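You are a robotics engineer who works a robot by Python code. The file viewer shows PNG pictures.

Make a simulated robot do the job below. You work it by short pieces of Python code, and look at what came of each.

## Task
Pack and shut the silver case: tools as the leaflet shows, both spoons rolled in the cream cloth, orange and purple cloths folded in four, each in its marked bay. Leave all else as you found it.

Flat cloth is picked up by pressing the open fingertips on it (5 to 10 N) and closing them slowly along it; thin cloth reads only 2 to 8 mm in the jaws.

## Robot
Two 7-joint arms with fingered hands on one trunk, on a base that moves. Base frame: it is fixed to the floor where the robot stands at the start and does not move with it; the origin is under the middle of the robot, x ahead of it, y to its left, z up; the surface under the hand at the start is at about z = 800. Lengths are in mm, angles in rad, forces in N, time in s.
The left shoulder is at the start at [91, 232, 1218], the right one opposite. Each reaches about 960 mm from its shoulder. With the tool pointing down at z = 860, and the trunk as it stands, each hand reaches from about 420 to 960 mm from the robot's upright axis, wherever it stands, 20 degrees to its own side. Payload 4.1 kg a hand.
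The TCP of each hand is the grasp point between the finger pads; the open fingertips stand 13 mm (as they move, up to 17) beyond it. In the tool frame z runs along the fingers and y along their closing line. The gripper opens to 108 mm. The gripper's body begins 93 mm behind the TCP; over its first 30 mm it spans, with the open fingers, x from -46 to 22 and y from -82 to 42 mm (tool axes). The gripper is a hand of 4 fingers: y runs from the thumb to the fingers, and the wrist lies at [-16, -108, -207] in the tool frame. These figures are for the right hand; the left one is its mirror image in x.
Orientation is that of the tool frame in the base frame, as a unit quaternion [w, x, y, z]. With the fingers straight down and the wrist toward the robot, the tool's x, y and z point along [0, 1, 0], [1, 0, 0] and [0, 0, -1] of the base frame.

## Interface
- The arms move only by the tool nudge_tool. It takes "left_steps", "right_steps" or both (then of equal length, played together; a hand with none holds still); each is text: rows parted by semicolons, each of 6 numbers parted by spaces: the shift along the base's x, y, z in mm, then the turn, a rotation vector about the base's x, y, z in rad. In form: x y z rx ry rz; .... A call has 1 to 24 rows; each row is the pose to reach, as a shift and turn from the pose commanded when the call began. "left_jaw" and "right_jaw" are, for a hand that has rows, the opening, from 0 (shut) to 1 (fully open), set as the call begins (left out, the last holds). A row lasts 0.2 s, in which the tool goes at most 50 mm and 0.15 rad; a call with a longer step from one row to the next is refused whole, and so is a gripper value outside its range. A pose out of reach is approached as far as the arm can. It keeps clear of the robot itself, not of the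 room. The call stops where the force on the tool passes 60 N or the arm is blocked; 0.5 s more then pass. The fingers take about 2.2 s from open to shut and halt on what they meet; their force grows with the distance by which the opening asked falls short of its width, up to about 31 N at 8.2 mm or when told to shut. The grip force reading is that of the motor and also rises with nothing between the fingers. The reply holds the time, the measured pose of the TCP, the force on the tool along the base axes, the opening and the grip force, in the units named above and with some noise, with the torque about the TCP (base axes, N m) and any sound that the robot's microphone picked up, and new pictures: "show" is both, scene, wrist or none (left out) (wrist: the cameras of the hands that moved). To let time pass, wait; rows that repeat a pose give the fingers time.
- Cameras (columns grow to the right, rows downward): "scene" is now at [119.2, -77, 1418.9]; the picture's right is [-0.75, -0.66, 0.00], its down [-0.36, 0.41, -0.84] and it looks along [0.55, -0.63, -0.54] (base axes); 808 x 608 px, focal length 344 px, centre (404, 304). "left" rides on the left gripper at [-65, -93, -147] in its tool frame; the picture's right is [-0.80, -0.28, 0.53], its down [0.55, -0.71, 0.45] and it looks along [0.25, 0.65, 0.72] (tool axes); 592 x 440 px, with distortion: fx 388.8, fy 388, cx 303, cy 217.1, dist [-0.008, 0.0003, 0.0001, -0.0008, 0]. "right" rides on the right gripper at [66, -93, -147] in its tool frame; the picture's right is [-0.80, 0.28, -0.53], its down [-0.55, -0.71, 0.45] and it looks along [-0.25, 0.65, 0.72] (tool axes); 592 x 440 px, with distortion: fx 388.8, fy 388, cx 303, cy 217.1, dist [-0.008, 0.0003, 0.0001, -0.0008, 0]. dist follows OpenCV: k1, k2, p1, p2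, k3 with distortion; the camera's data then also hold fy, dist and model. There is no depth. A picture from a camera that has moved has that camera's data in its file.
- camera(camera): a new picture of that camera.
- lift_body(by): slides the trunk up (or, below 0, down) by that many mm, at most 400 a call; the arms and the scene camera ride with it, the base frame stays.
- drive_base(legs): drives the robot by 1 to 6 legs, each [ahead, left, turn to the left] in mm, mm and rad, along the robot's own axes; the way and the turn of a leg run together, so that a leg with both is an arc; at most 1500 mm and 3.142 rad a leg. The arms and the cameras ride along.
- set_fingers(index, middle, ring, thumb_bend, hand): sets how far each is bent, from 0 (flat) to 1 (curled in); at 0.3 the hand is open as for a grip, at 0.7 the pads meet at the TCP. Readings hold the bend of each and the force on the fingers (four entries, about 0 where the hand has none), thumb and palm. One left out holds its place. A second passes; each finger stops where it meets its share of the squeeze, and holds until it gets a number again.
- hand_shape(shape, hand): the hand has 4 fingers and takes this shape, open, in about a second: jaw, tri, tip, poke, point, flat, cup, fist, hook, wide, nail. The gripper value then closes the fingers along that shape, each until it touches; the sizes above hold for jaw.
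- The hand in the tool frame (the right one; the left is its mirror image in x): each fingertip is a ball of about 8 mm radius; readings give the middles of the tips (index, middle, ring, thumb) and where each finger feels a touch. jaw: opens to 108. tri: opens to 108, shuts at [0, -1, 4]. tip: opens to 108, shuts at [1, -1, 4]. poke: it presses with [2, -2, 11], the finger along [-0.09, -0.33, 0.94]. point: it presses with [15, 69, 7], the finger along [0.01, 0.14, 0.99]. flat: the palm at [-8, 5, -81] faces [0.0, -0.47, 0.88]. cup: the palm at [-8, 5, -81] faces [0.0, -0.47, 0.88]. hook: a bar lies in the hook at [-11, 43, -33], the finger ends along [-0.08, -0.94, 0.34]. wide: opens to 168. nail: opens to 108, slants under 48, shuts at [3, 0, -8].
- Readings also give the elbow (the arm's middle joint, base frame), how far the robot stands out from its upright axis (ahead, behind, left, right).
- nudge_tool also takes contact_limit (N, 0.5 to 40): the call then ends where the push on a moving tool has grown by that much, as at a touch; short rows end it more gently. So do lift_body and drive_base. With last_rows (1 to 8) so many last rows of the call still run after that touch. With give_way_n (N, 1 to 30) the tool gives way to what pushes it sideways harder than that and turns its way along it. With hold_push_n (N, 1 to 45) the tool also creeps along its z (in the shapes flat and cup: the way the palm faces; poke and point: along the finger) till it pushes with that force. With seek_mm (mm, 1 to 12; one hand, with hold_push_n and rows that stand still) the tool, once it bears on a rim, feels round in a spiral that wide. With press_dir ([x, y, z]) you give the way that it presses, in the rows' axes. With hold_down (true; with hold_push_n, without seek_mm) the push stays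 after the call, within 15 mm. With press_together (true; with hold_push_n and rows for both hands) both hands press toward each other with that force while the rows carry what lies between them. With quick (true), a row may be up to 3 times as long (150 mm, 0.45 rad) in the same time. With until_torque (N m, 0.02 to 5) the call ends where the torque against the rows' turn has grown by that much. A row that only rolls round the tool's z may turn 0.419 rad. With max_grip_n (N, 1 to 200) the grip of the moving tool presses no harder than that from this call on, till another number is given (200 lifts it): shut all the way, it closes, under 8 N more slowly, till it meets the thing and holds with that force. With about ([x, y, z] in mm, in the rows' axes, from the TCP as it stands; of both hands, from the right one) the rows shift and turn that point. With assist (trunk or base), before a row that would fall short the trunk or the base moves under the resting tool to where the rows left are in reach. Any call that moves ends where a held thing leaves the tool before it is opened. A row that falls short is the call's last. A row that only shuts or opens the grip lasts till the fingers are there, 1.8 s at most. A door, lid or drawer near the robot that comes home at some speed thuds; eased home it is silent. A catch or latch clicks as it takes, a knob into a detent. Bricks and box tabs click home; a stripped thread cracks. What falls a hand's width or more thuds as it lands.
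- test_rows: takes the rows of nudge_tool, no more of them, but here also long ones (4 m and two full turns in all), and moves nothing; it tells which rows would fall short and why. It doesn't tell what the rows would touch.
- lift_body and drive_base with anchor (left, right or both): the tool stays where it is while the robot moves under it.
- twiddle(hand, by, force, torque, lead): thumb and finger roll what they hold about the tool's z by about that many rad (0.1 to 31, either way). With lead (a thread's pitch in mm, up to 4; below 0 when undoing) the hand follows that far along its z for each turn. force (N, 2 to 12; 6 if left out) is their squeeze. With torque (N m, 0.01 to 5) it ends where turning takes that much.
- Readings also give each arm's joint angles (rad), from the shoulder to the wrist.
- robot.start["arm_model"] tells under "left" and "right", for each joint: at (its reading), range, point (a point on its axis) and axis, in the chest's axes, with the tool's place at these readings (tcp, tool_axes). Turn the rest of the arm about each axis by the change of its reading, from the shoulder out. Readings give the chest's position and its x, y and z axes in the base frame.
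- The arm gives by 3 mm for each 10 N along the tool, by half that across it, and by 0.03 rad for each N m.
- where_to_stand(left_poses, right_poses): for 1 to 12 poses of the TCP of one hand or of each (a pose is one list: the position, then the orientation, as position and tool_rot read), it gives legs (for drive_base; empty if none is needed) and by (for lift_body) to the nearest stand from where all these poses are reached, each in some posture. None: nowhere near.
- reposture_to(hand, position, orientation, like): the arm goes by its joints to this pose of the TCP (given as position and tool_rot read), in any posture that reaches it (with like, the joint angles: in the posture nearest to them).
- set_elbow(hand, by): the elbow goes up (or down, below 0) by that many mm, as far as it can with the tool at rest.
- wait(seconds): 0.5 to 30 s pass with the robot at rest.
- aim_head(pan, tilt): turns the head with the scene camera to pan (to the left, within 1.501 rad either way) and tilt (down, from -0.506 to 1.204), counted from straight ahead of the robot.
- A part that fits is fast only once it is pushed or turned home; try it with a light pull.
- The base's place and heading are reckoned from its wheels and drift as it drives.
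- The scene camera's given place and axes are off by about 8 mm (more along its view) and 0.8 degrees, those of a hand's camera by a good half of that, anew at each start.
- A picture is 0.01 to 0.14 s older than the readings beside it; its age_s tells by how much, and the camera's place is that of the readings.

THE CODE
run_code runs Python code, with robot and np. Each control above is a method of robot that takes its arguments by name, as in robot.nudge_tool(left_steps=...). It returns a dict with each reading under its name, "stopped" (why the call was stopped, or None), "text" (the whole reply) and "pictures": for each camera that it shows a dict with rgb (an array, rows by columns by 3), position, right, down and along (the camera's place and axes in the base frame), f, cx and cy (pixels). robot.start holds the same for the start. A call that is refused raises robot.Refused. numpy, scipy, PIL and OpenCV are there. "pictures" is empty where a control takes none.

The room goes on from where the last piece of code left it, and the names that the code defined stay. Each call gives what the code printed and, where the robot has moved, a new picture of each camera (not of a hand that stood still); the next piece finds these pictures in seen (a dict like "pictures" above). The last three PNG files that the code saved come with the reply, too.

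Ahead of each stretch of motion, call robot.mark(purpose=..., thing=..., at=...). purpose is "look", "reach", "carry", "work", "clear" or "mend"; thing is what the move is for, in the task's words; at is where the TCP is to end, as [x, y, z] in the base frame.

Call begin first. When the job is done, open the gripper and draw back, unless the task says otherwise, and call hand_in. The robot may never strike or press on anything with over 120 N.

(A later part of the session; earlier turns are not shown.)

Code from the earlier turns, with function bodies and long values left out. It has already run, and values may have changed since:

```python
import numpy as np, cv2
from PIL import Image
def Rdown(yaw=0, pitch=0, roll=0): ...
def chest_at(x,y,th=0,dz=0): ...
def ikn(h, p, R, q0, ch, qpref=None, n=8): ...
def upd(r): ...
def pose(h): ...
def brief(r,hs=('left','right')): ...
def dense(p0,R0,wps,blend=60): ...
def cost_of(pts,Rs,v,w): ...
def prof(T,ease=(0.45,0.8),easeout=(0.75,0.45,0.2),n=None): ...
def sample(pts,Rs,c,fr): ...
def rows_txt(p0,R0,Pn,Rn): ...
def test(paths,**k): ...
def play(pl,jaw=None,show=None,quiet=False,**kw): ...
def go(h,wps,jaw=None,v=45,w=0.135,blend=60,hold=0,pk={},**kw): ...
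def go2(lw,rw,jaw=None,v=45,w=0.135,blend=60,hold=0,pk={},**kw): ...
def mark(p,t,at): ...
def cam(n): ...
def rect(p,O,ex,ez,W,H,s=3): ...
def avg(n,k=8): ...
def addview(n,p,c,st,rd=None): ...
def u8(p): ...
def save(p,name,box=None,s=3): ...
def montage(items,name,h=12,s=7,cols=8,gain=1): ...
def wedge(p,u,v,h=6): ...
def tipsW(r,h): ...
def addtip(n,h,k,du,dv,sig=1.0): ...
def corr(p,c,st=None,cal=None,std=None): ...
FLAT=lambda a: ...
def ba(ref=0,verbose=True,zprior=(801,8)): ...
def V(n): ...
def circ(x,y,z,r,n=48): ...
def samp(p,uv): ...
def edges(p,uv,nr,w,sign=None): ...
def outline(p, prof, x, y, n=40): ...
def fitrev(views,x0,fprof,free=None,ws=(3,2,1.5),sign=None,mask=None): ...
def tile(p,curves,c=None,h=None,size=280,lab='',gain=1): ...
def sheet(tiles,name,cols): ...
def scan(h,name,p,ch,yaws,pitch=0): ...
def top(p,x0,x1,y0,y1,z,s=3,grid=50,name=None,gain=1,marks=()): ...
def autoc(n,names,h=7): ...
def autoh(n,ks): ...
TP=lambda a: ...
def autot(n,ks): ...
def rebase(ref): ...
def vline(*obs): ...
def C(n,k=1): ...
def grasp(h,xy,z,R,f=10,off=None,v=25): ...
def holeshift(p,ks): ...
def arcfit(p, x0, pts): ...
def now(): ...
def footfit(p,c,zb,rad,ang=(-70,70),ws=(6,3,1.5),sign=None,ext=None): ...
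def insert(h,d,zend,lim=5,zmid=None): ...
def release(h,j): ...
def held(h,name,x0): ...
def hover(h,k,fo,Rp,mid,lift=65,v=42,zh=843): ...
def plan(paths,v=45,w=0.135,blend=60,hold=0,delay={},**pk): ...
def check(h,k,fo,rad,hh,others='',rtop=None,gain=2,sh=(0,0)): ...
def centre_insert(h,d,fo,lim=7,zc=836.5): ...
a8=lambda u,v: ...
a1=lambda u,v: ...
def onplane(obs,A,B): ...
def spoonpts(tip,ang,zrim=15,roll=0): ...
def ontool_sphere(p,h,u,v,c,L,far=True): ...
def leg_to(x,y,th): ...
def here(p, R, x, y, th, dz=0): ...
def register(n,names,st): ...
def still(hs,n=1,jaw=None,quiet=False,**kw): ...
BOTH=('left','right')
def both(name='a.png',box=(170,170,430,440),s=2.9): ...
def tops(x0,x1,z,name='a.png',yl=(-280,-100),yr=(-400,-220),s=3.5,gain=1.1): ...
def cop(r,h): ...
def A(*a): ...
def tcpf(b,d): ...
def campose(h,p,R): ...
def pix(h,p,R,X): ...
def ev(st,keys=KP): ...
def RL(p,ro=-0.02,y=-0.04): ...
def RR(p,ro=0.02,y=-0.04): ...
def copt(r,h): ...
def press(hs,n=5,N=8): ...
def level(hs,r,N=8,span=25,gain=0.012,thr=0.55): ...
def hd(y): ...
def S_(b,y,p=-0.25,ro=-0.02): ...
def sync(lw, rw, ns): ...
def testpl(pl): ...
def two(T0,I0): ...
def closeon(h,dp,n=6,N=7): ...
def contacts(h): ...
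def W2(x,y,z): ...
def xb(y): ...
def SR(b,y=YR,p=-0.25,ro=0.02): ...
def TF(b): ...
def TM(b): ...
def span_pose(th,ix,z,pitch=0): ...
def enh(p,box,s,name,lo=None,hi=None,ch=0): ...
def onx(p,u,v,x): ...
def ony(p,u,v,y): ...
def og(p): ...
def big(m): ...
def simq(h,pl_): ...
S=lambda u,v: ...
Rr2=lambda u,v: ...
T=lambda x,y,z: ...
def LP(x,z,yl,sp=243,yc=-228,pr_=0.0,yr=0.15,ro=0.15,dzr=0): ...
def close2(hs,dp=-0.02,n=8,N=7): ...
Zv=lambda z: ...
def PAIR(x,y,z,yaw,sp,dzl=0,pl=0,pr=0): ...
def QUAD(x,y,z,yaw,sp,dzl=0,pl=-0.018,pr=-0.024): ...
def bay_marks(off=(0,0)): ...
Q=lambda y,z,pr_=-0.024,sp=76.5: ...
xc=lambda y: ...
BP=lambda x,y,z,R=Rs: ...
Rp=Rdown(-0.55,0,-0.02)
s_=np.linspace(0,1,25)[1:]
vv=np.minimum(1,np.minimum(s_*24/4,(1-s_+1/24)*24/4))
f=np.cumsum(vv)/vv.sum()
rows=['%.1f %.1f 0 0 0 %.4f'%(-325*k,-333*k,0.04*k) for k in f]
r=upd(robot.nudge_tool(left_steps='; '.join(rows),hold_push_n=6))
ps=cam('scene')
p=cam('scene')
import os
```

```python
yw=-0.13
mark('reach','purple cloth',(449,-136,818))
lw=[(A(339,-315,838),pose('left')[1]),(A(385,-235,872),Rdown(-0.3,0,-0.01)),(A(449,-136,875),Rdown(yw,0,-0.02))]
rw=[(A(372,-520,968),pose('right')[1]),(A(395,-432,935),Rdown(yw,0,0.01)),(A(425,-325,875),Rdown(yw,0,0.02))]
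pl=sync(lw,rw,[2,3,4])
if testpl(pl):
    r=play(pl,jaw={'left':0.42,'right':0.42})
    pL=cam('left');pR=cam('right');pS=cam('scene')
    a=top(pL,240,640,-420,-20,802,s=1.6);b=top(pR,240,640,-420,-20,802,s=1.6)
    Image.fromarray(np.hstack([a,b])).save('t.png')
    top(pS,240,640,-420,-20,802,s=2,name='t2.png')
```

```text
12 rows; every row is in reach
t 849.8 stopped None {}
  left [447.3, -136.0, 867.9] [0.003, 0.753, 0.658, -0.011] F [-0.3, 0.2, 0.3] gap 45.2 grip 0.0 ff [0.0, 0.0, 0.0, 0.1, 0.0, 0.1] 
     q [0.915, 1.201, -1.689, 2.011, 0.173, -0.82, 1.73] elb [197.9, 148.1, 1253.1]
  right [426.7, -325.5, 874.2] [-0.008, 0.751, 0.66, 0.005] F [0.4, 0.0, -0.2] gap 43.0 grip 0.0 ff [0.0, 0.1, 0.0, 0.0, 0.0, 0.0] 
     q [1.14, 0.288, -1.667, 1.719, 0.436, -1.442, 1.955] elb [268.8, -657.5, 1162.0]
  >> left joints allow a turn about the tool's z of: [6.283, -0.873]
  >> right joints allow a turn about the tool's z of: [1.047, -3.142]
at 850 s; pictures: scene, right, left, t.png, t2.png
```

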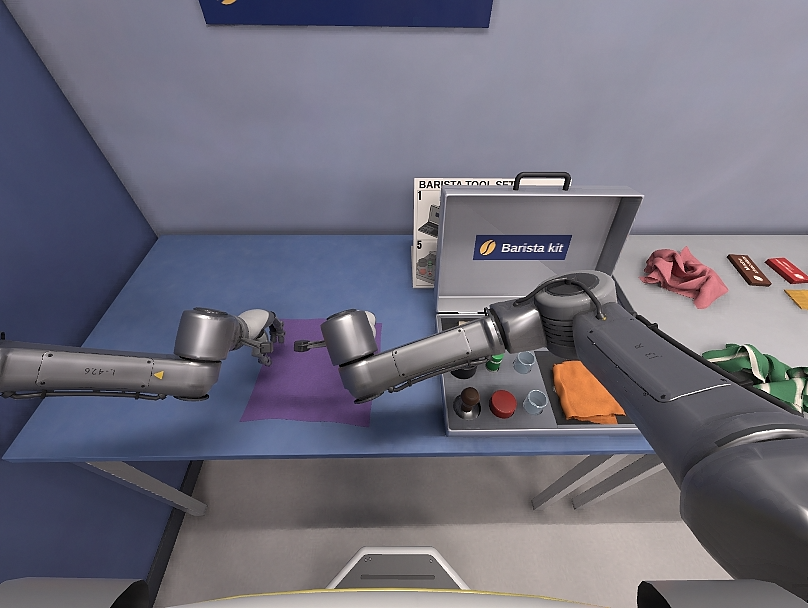

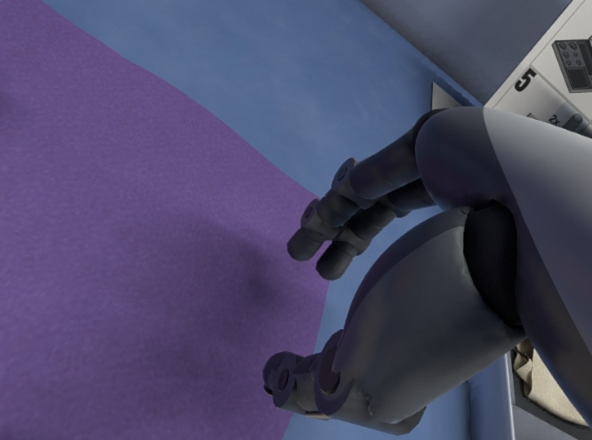

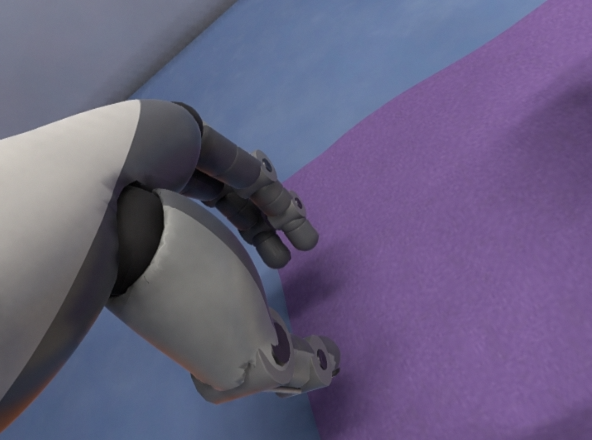

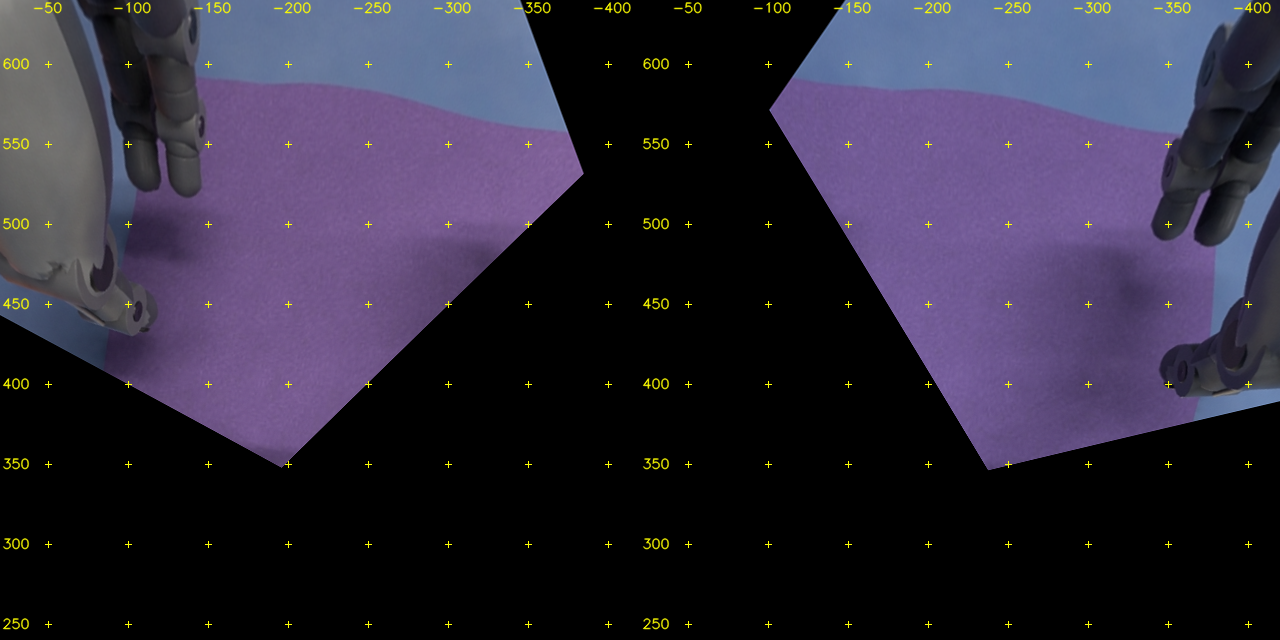

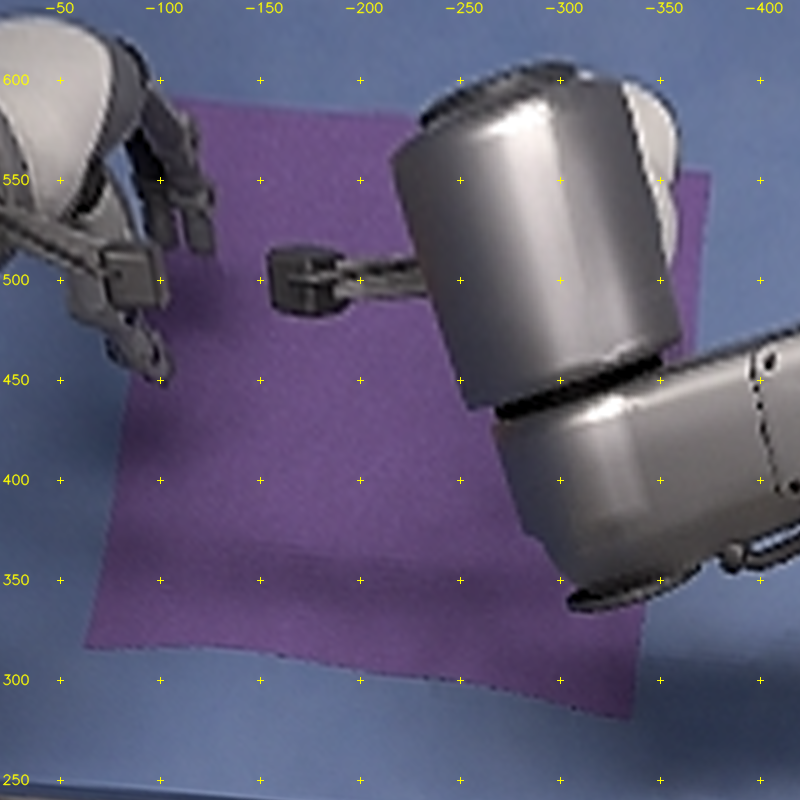

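```python
yw=-0.14
lw=[(A(452,-137,835),Rdown(yw,0,-0.02)),(A(452,-137,817.5),Rdown(yw,0,-0.02))]
rw=[(A(424,-329,835),Rdown(yw,0,0.02)),(A(424,-329,817.5),Rdown(yw,0,0.02))]
pl=sync(lw,rw,[2,2])
if testpl(pl):
    r=play(pl)
    mark('work','purple cloth',(452,-137,815))
    press(BOTH,3,8)
    close2(BOTH,{'left':-0.018,'right':-0.026},9)
    r=still(BOTH,4,jaw=0,hold_push_n=6)
    both()
```

```text
7 rows; every row is in reach
t 851.5 stopped None {}
  left [450.3, -136.4, 819.8] [0.006, 0.753, 0.658, -0.01] F [0.3, 0.4, -0.2] gap 45.2 grip 0.1 ff [0.0, 0.0, 0.0, 0.0, 0.1, 0.0] 
     q [0.829, 1.119, -1.667, 1.88, 0.086, -0.773, 1.759] elb [196.2, 141.4, 1214.0]
  right [423.4, -328.5, 818.4] [-0.004, 0.754, 0.657, 0.009] F [-0.1, 0.1, 1.4] gap 43.0 grip 0.0 ff [0.0, 0.0, 0.0, 0.1, 0.1, 0.0] 
     q [1.072, 0.251, -1.733, 1.604, 0.36, -1.363, 1.99] elb [253.3, -651.8, 1132.3]
  >> left joints allow a turn about the tool's z of: [6.109, -0.873]
  >> right joints allow a turn about the tool's z of: [1.047, -2.793]
left [450.8, -136.3, 813.4] [-1.  -1.4  8.5] [[-8.7, 29.5, 3.9], [9.5, 30.1, 4.7], [27.3, -7.6, -59.2], [2.5, -31.3, 3.4]]
right [422.8, -329.6, 813.2] [-4.3 -4.1  7.3] [[9.6, 30.3, 5.1], [-9.5, 30.5, 4.1], [-26.5, -7.9, -59.9], [-3.0, -30.9, 3.1]]
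left 854.9 [450.8, -136.6, 813.9] 0.2 0.0 [[-10.0, 5.4, 5.6], [9.4, 4.7, 3.5], [27.3, -7.6, -59.2], [-1.0, -10.1, 4.3]] [-12.   -4.8  10.3]
right 854.9 [423.0, -328.5, 812.9] 0.0 0.1 [[9.8, 5.2, 4.6], [-10.0, 4.8, 3.5], [-26.5, -7.9, -59.9], [0.8, -10.2, 3.7]] [-6.   6.7  7.1]
t 856.3 stopped None {}
  left [451.5, -135.2, 813.3] [0.004, 0.752, 0.659, -0.012] F [-1.0, 1.8, 6.0] gap 0.2 grip 30.9 ff [0.1, 0.0, 0.0, 0.0, 0.0, 0.1] 
     q [0.826, 1.107, -1.665, 1.855, 0.099, -0.761, 1.751] elb [197.1, 137.2, 1209.7]
  right [422.6, -328.5, 814.5] [-0.014, 0.754, 0.656, 0.002] F [-0.6, 0.3, 6.3] gap 0.0 grip 31.1 ff [0.1, 0.0, 0.0, 0.1, 0.0, 0.0] 
     q [1.066, 0.248, -1.721, 1.587, 0.38, -1.342, 1.974] elb [251.0, -649.6, 1127.6]
  >> left joints allow a turn about the tool's z of: [6.109, -0.873]
  >> right joints allow a turn about the tool's z of: [1.047, -2.618]
   tips [[-12.2, 3.2, 5.0], [12.4, -16.6, -5.8], [27.3, -7.7, -68.2], [-3.3, 4.2, 0.7]]
   tips [[10.2, 0.8, 4.5], [-9.5, 2.8, 3.5], [-27.3, -6.1, -69.7], [1.5, -7.3, 4.5]]
at 856 s; pictures: scene, right, left, a.png
```

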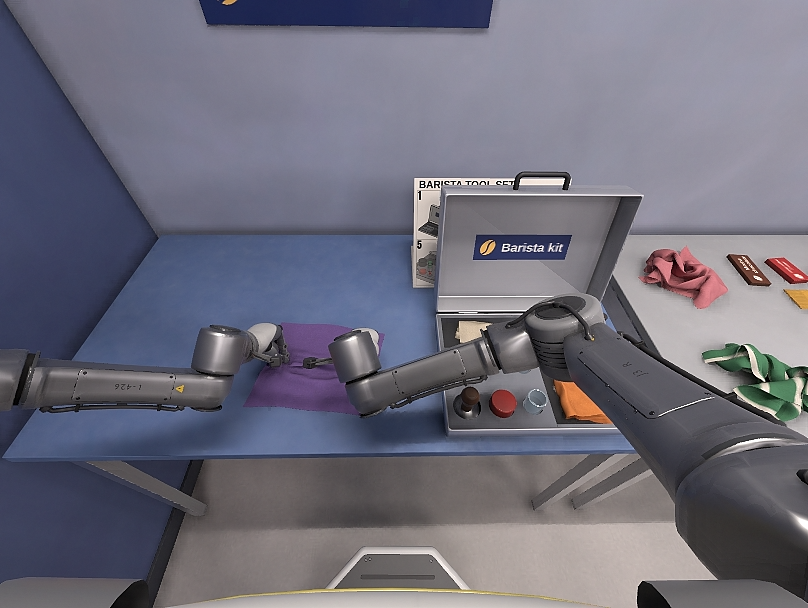

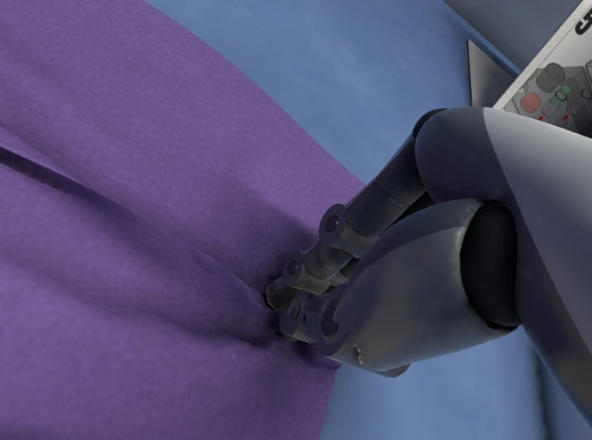

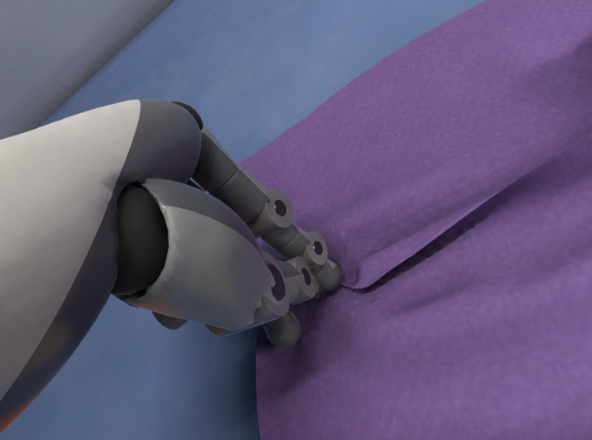

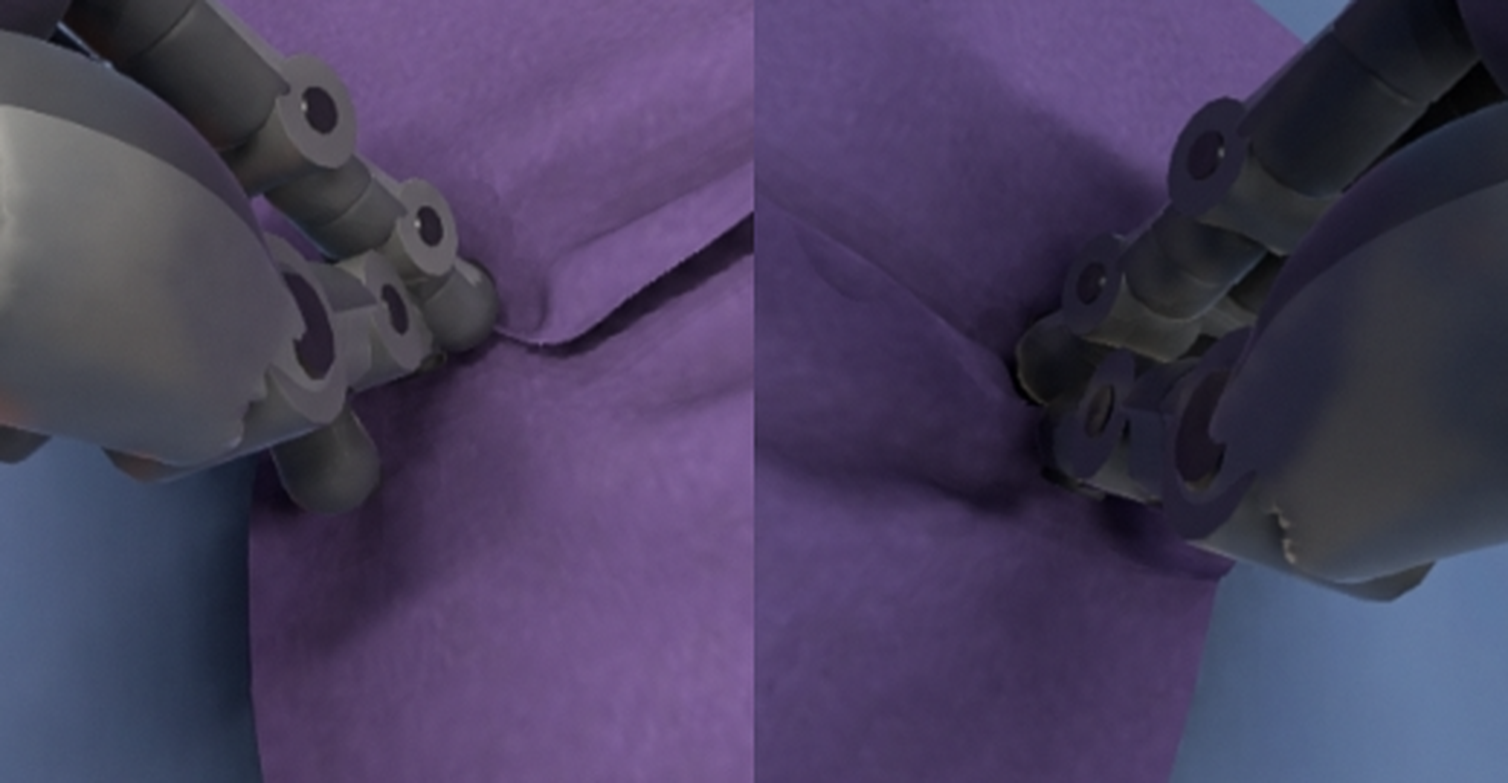

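```python
r=upd(robot.nudge_tool(left_steps='0 0 5 0 0 0; 0 0 12 0 0 0; 0 -0.5 21 0 0 0',right_steps='0 0 5 0 0 0; 0 0 12 0 0 0; 0 0.5 21 0 0 0'))
brief(r);print(r['left_fingertips'],r['right_fingertips']);both()
```

```text
t 857.4 stopped None {}
  left [452.2, -136.7, 831.1] [0.003, 0.752, 0.659, -0.014] F [0.5, -0.1, 0.3] gap 0.2 grip 30.8 ff [0.0, 0.1, 0.0, 0.1, 0.0, 0.0] 
     q [0.852, 1.136, -1.663, 1.911, 0.136, -0.785, 1.73] elb [198.8, 141.6, 1224.4]
  right [423.3, -328.9, 833.1] [-0.015, 0.756, 0.654, 0.002] F [0.3, 0.7, 0.0] gap 0.0 grip 30.6 ff [0.0, 0.2, 0.1, 0.0, 0.0, 0.0] 
     q [1.082, 0.267, -1.696, 1.639, 0.396, -1.384, 1.963] elb [256.1, -656.5, 1143.4]
  >> left joints allow a turn about the tool's z of: [6.109, -0.873]
  >> right joints allow a turn about the tool's z of: [1.047, -2.793]
[[-12.4, 4.5, 5.2], [10.7, -14.6, -6.0], [27.1, -4.4, -70.7], [-3.3, 4.2, 0.7]] [[10.2, 0.8, 4.5], [-9.5, 2.8, 3.5], [-26.8, -3.9, -71.4], [0.6, -6.6, 2.5]]
at 858 s; pictures: scene, right, left, a.png
```

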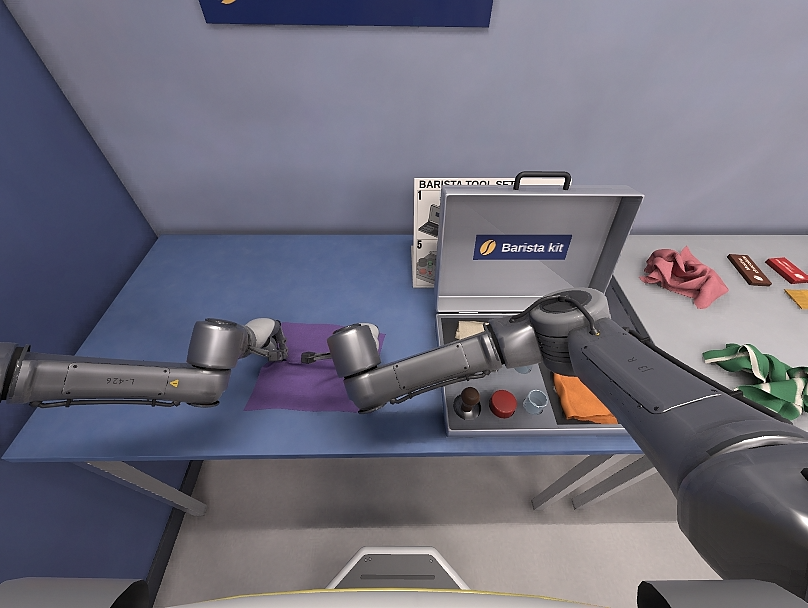

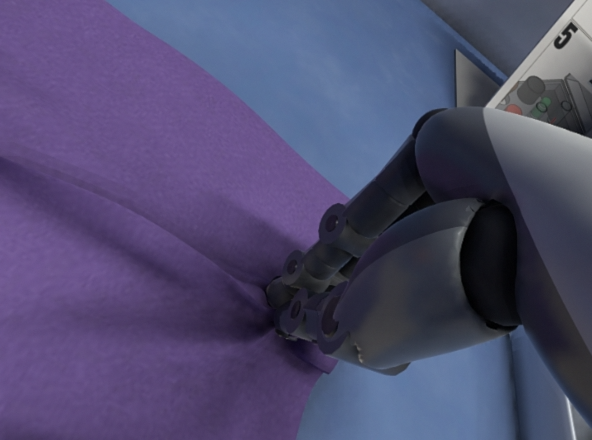

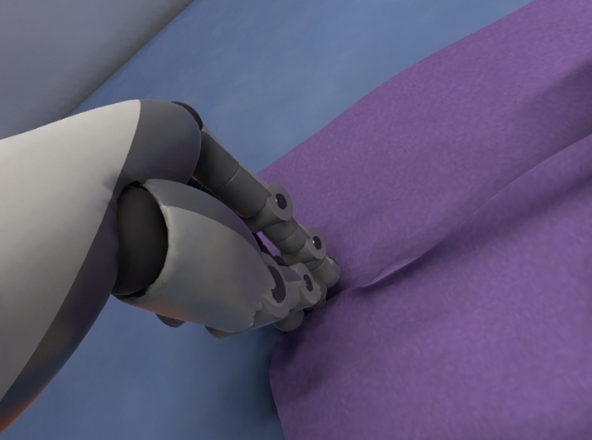

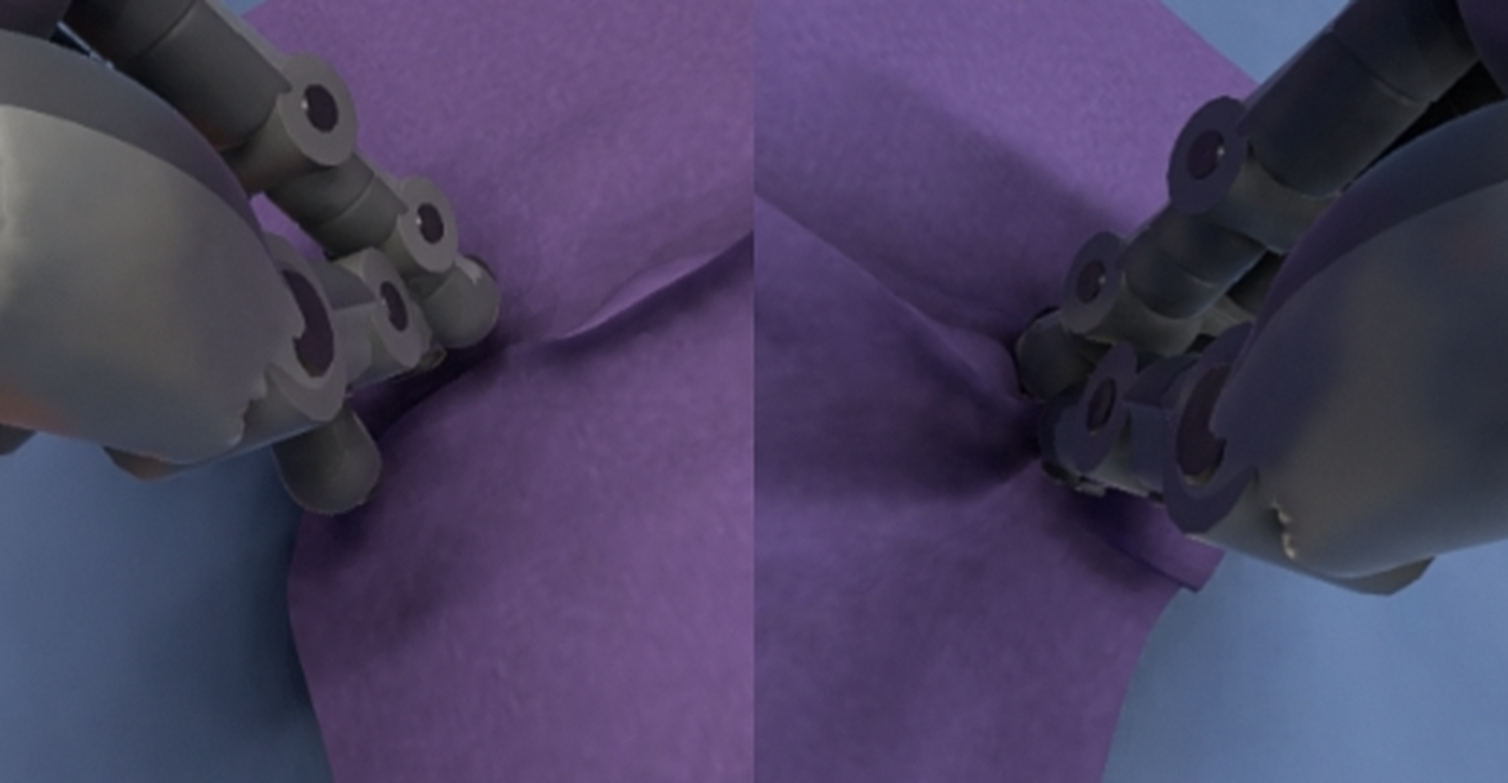

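```python
pL=cam('left');pS=cam('scene');pR=cam('right')
a=top(pL,360,560,-260,-60,805,s=3.2,grid=20,gain=1.4,marks=[(452,-137,2)]);b=top(pS,280,620,-400,-40,803,s=640/340,gain=1.3)
Image.fromarray(np.hstack([a,b[:640]])).save('t.png')
```

```text
at 860 s; pictures: t.png
```

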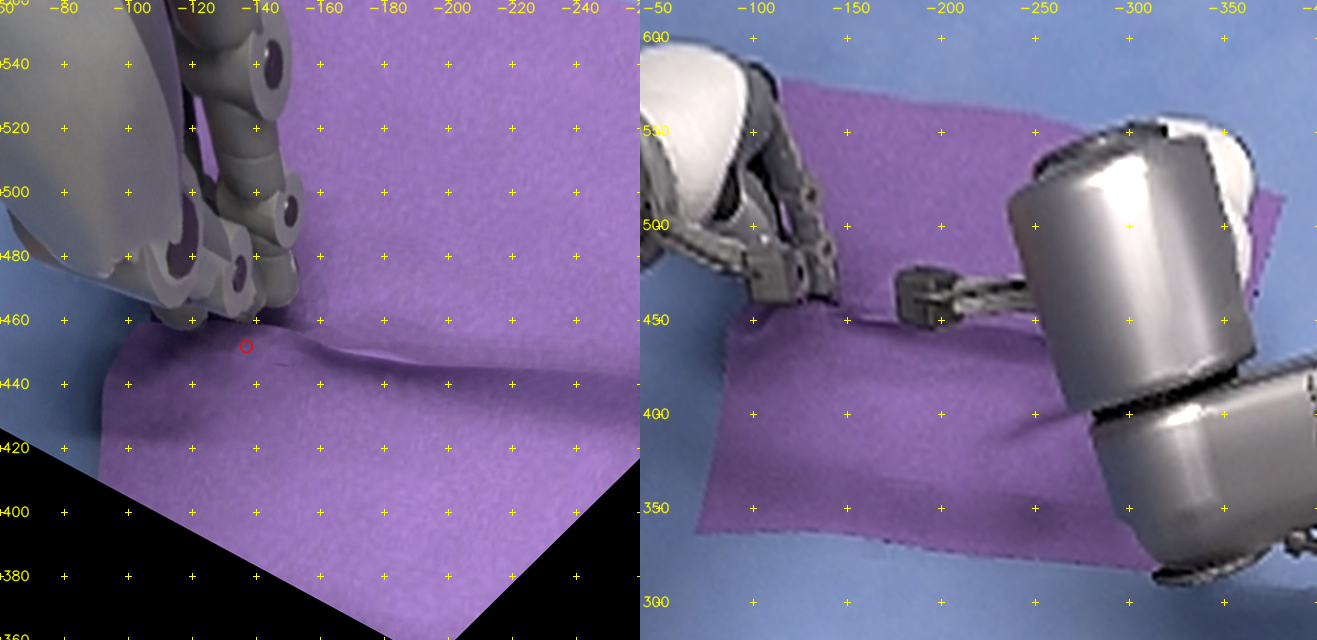

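```python
mark('mend','purple cloth',(452,-138,814))
R_=Rdown(yw,0,-0.02);pl0=pose('left')[0]
pl=sync([(pl0+A(0,0,1),R_),(A(452,-138,827),R_),(A(452,-138,816.5),R_)],None,[2,2,2])
r=play(pl,jaw={'left':0.32})
press(('left',),3,8)
close2(('left',),-0.02,8)
r=still(('left',),4,jaw=0,hold_push_n=6)
both()
```

```text
t 862.1 stopped None {}
  left [449.6, -138.1, 815.3] [0.005, 0.756, 0.655, -0.007] F [-0.4, -0.6, -0.1] gap 34.9 grip 0.1 ff [0.0, 0.0, 0.0, 0.1, 0.0, 0.0] 
     q [0.813, 1.112, -1.651, 1.876, 0.086, -0.78, 1.74] elb [194.2, 140.0, 1209.3]
  >> left joints allow a turn about the tool's z of: [6.109, -0.873]
left [450.6, -138.6, 812.9] [-2. -2. 10.] [[-8.7, 25.3, 4.6], [10.2, 25.2, 3.5], [27.8, -7.5, -60.2], [2.0, -26.3, 2.9]]
left 865.3 [452.2, -139.3, 813.9] 0.0 9.7 [[-10.8, 4.0, 4.3], [9.2, 5.9, 5.2], [27.8, -7.5, -60.2], [-0.1, -11.2, 4.8]] [-4.2  7.7  9.8]
t 866.7 stopped None {}
  left [451.4, -138.3, 812.8] [-0.001, 0.756, 0.654, -0.015] F [0.1, 0.4, 6.3] gap 0.0 grip 31.5 ff [0.0, 0.1, 0.0, 0.0, 0.0, 0.0] 
     q [0.822, 1.107, -1.655, 1.862, 0.122, -0.763, 1.719] elb [196.9, 137.2, 1205.2]
  >> left joints allow a turn about the tool's z of: [6.109, -0.873]
   tips [[-10.8, 3.4, 5.1], [11.3, 2.3, 3.1], [26.6, -6.4, -71.1], [-0.6, -8.6, 3.9]]
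at 867 s; pictures: scene, left, a.png
```

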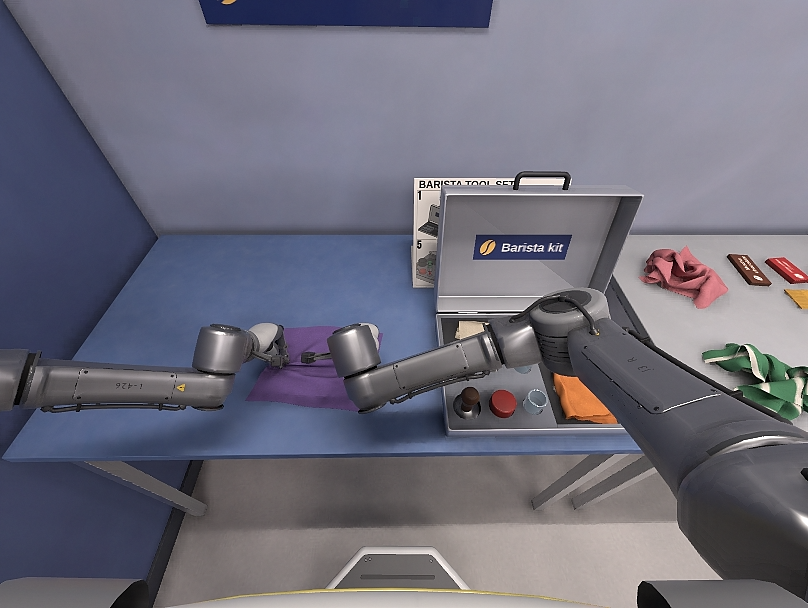

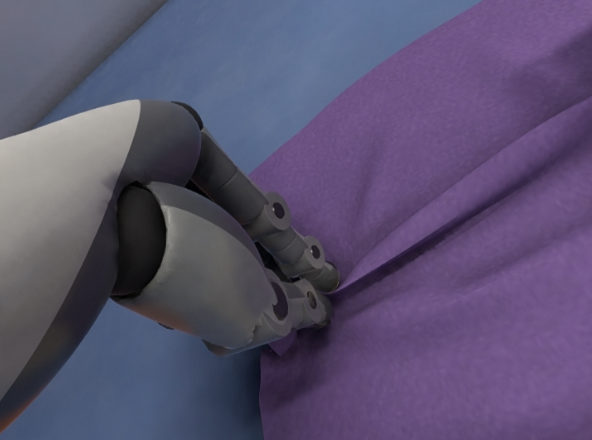

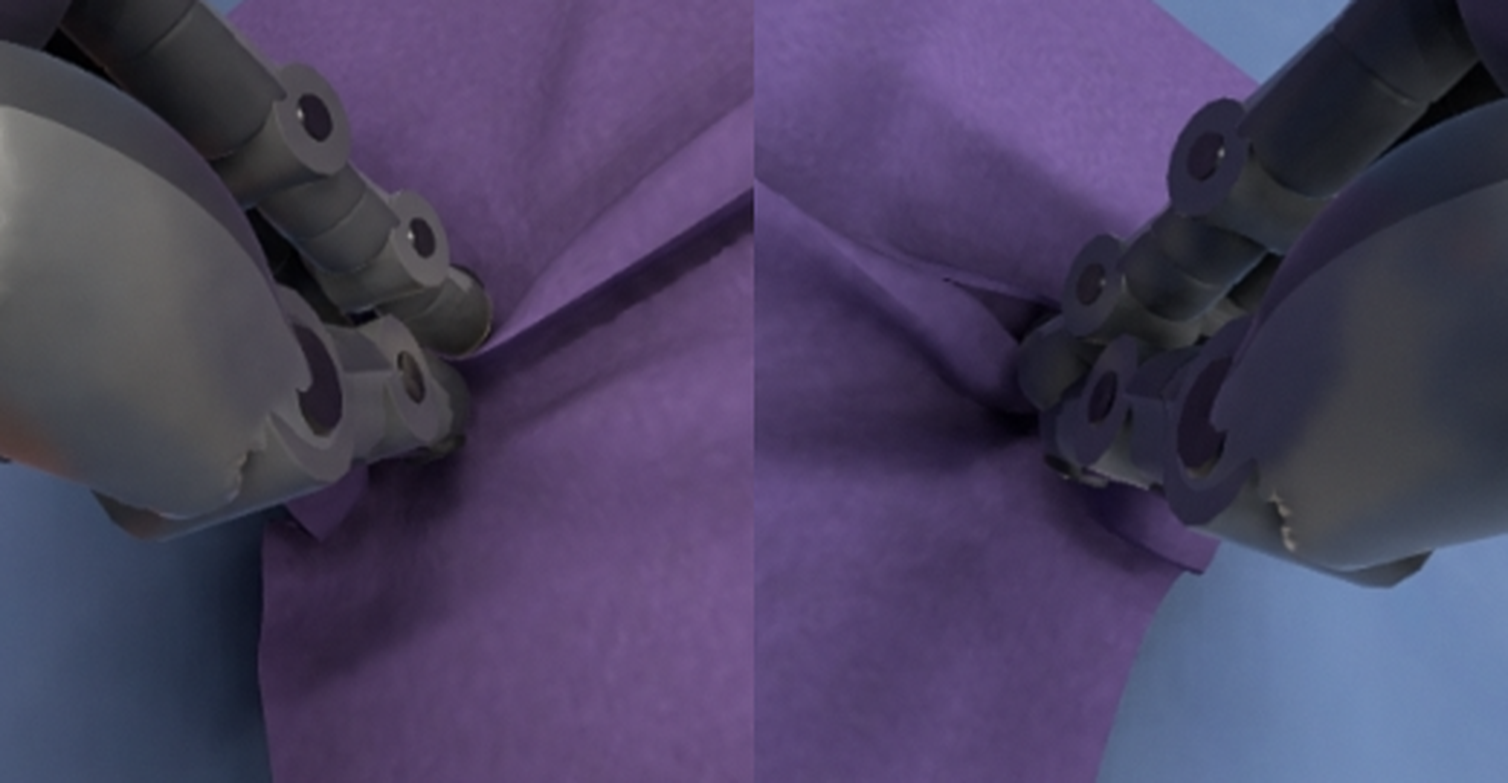

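```python
mark('work','purple cloth',(340,-163,968))
sp=187.5
W=[PAIR(437.5,-233.7,837,-0.146,191,-8),PAIR(437.5,-233.7,860,-0.146,188.5),PAIR(437,-234,915,-0.14,sp)]
pl=sync([w[0] for w in W],[w[1] for w in W],[2,2,4])
if testpl(pl):
    r=play(pl);print(r['left_fingertips'],r['right_fingertips'])
```

```text
11 rows; every row is in reach
t 869.4 stopped None {}
  left [449.0, -141.4, 913.3] [0.006, 0.756, 0.655, -0.009] F [0.1, 0.6, -0.2] gap 0.0 grip 30.8 ff [0.0, 0.1, 0.1, 0.0, 0.1, 0.1] 
     q [0.958, 1.253, -1.642, 2.11, 0.264, -0.871, 1.662] elb [192.4, 157.2, 1274.3]
  right [423.0, -326.4, 914.1] [-0.01, 0.752, 0.659, 0.006] F [0.1, -0.2, 0.5] gap 0.0 grip 31.2 ff [0.0, 0.0, 0.0, 0.0, 0.1, 0.0] 
     q [1.183, 0.321, -1.614, 1.813, 0.494, -1.511, 1.95] elb [273.5, -666.5, 1181.2]
  >> left joints allow a turn about the tool's z of: [6.283, -0.873]
  >> right joints allow a turn about the tool's z of: [1.047, -4.887]
[[-10.8, 3.4, 5.1], [10.7, 1.1, 3.1], [26.4, -3.9, -70.9], [-0.6, -8.6, 3.9]] [[8.9, -0.8, 3.5], [-9.5, 2.8, 3.5], [-26.8, -3.9, -71.4], [0.7, -6.1, 3.1]]
at 869 s; pictures: scene, right, left
```

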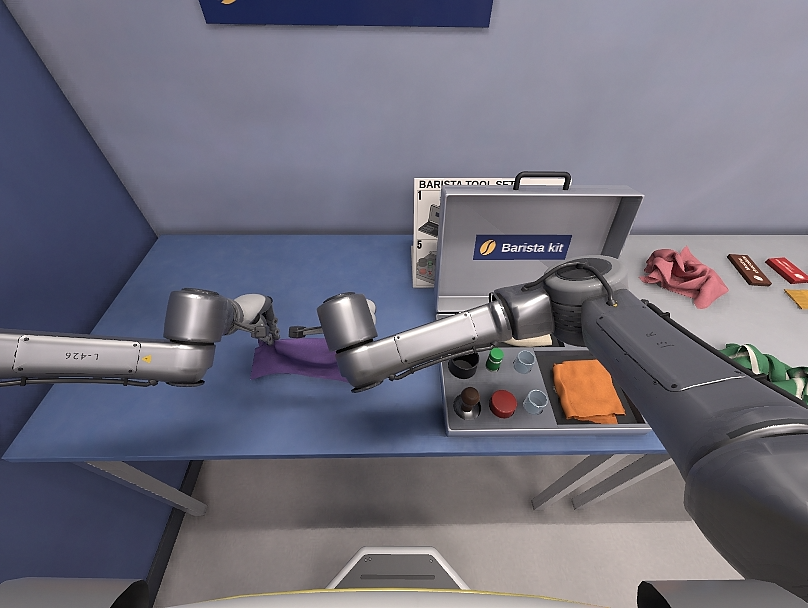

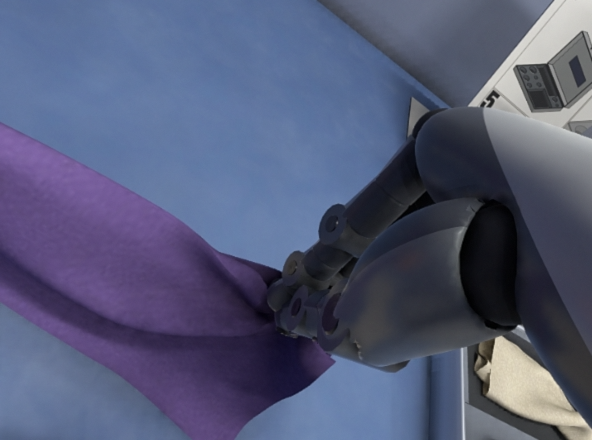

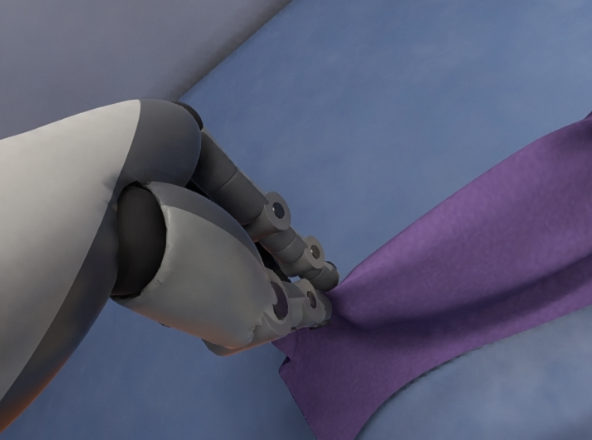

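```python
W=[PAIR(432,-235,965,-0.125,sp),PAIR(335,-255,968,-0.08,sp)]
pl=sync([w[0] for w in W],[w[1] for w in W],[3,6])
if testpl(pl):
    r=play(pl);print(r['left_fingertips'],r['right_fingertips'])
    pS=cam('scene');save(pS,'s1.png',(160,280,460,480),4)
```

```text
12 rows; every row is in reach
t 872.4 stopped None {}
  left [342.5, -161.2, 967.6] [0.007, 0.734, 0.68, -0.005] F [0.4, -0.4, 0.0] gap 0.0 grip 31.0 ff [0.1, 0.0, 0.1, 0.1, 0.0, 0.0] 
     q [0.922, 1.342, -1.663, 2.501, 0.162, -1.208, 1.806] elb [166.7, 176.1, 1288.4]
  right [327.0, -348.4, 969.0] [-0.003, 0.736, 0.677, 0.009] F [-0.4, 0.6, -0.3] gap 0.0 grip 30.4 ff [0.0, 0.0, 0.0, 0.0, 0.0, 0.0] 
     q [1.187, 0.394, -1.623, 2.203, 0.476, -1.77, 2.056] elb [271.0, -694.7, 1193.0]
  >> left joints allow a turn about the tool's z of: [1.396, -1.047]
  >> right joints allow a turn about the tool's z of: [0.873, -3.84]
[[-10.8, 3.4, 5.1], [10.7, 1.1, 3.1], [26.4, -3.9, -70.9], [-0.6, -8.6, 3.9]] [[8.9, -0.8, 3.5], [-9.5, 2.8, 3.5], [-26.8, -3.9, -71.4], [0.7, -6.1, 3.1]]
at 873 s; pictures: scene, right, left, s1.png
```

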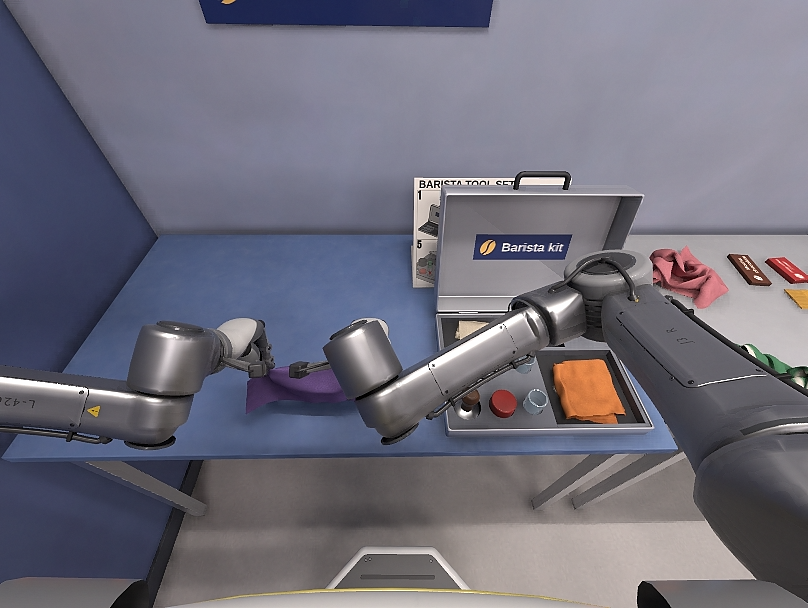

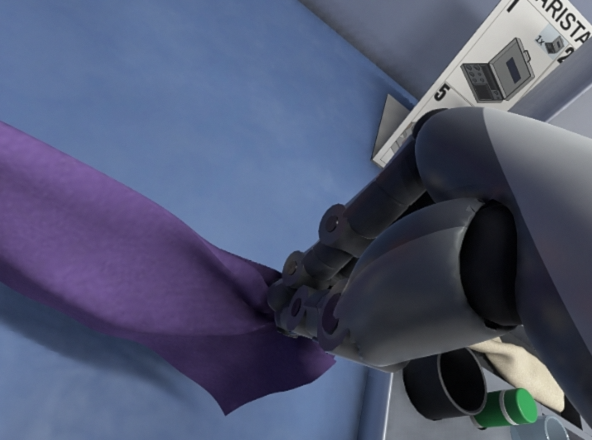

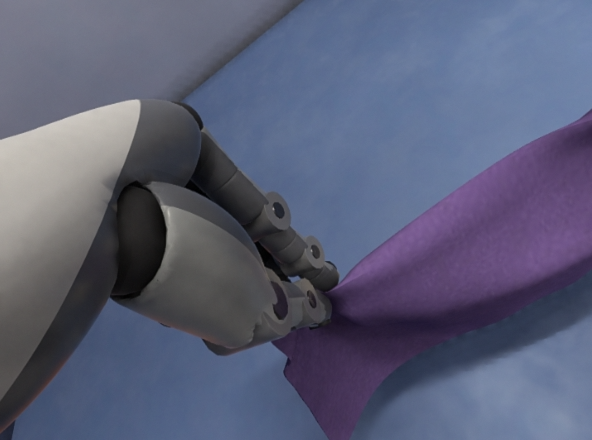

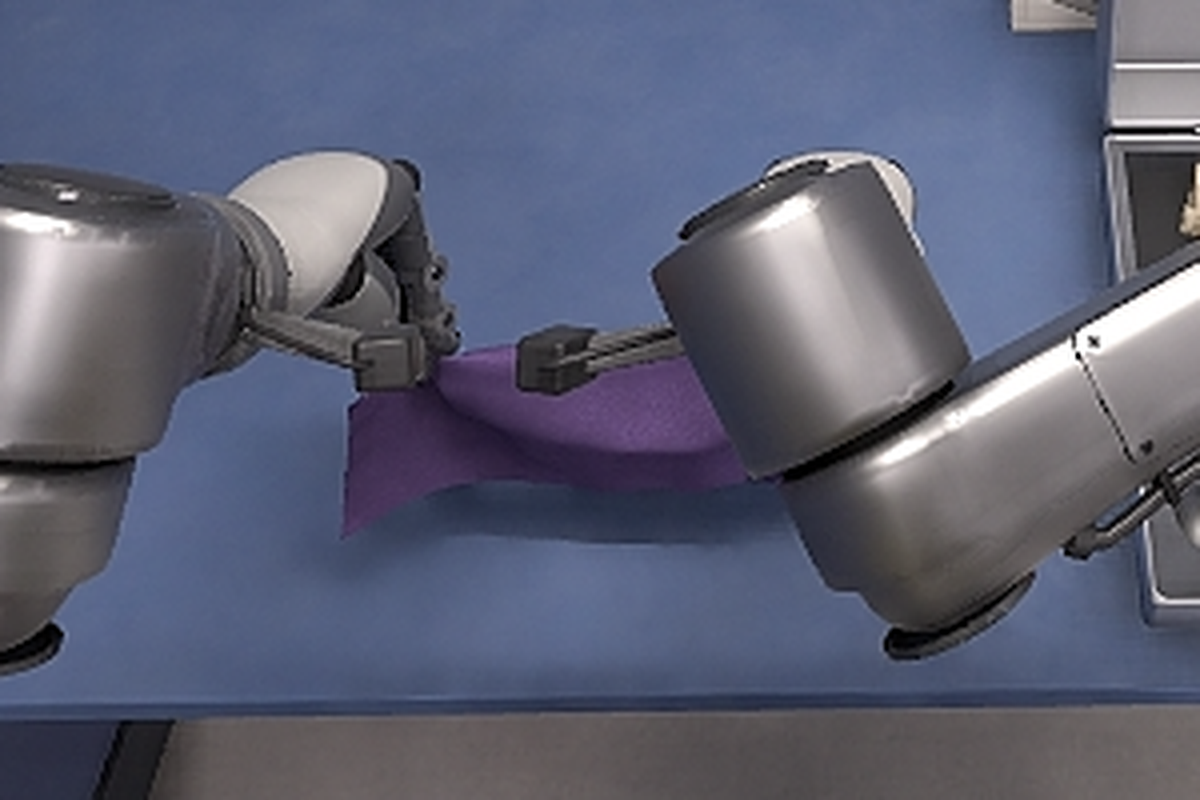

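```python
yy=lambda x:-255-0.08*(x-335)
S=[(345,936,0,0),(395,894,-0.08,-0.1),(445,855,-0.22,-0.3),(478,833,-0.34,-0.45),(494,825,-0.38,-0.5)]
W=[PAIR(x,yy(x),z,-0.08,sp,0,a,b) for x,z,a,b in S]
pl=sync([w[0] for w in W],[w[1] for w in W],[3,4,4,3,2])
mark('work','purple cloth',W[-1][0][0])
if testpl(pl):
    r=play(pl);print(r['left_fingertips'],r['right_fingertips'])
    pS=cam('scene');top(pS,260,620,-460,-60,803,s=2.5,name='t.png',gain=1.3)
```

```text
19 rows; every row is in reach
t 876.8 stopped None {}
  left [502.0, -172.6, 825.9] [-0.132, 0.722, 0.666, -0.135] F [-0.3, 0.0, 0.5] gap 0.0 grip 31.1 ff [0.0, 0.0, 0.0, 0.1, 0.0, 0.0] 
     q [1.148, 0.923, -1.766, 1.655, 0.99, -0.791, 1.302] elb [283.7, 58.2, 1252.2]
  right [488.6, -361.0, 824.8] [-0.189, 0.71, 0.659, -0.161] F [0.9, 1.0, -0.2] gap 0.0 grip 30.5 ff [0.1, 0.0, 0.1, 0.0, 0.0, 0.1] 
     q [1.182, 0.216, -1.517, 1.182, 1.127, -1.152, 1.295] elb [276.8, -626.7, 1173.2]
  >> left joints allow a turn about the tool's z of: [0.524, -0.873]
  >> right joints allow a turn about the tool's z of: [0.698, -1.222]
[[-10.8, 3.4, 5.1], [10.7, 1.1, 3.1], [26.4, -3.9, -70.9], [-0.3, -8.2, 2.3]] [[8.9, -0.8, 3.5], [-9.5, 2.8, 3.5], [-26.8, -3.9, -71.4], [1.6, -5.2, 2.9]]
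at 877 s; pictures: scene, right, left, t.png
```

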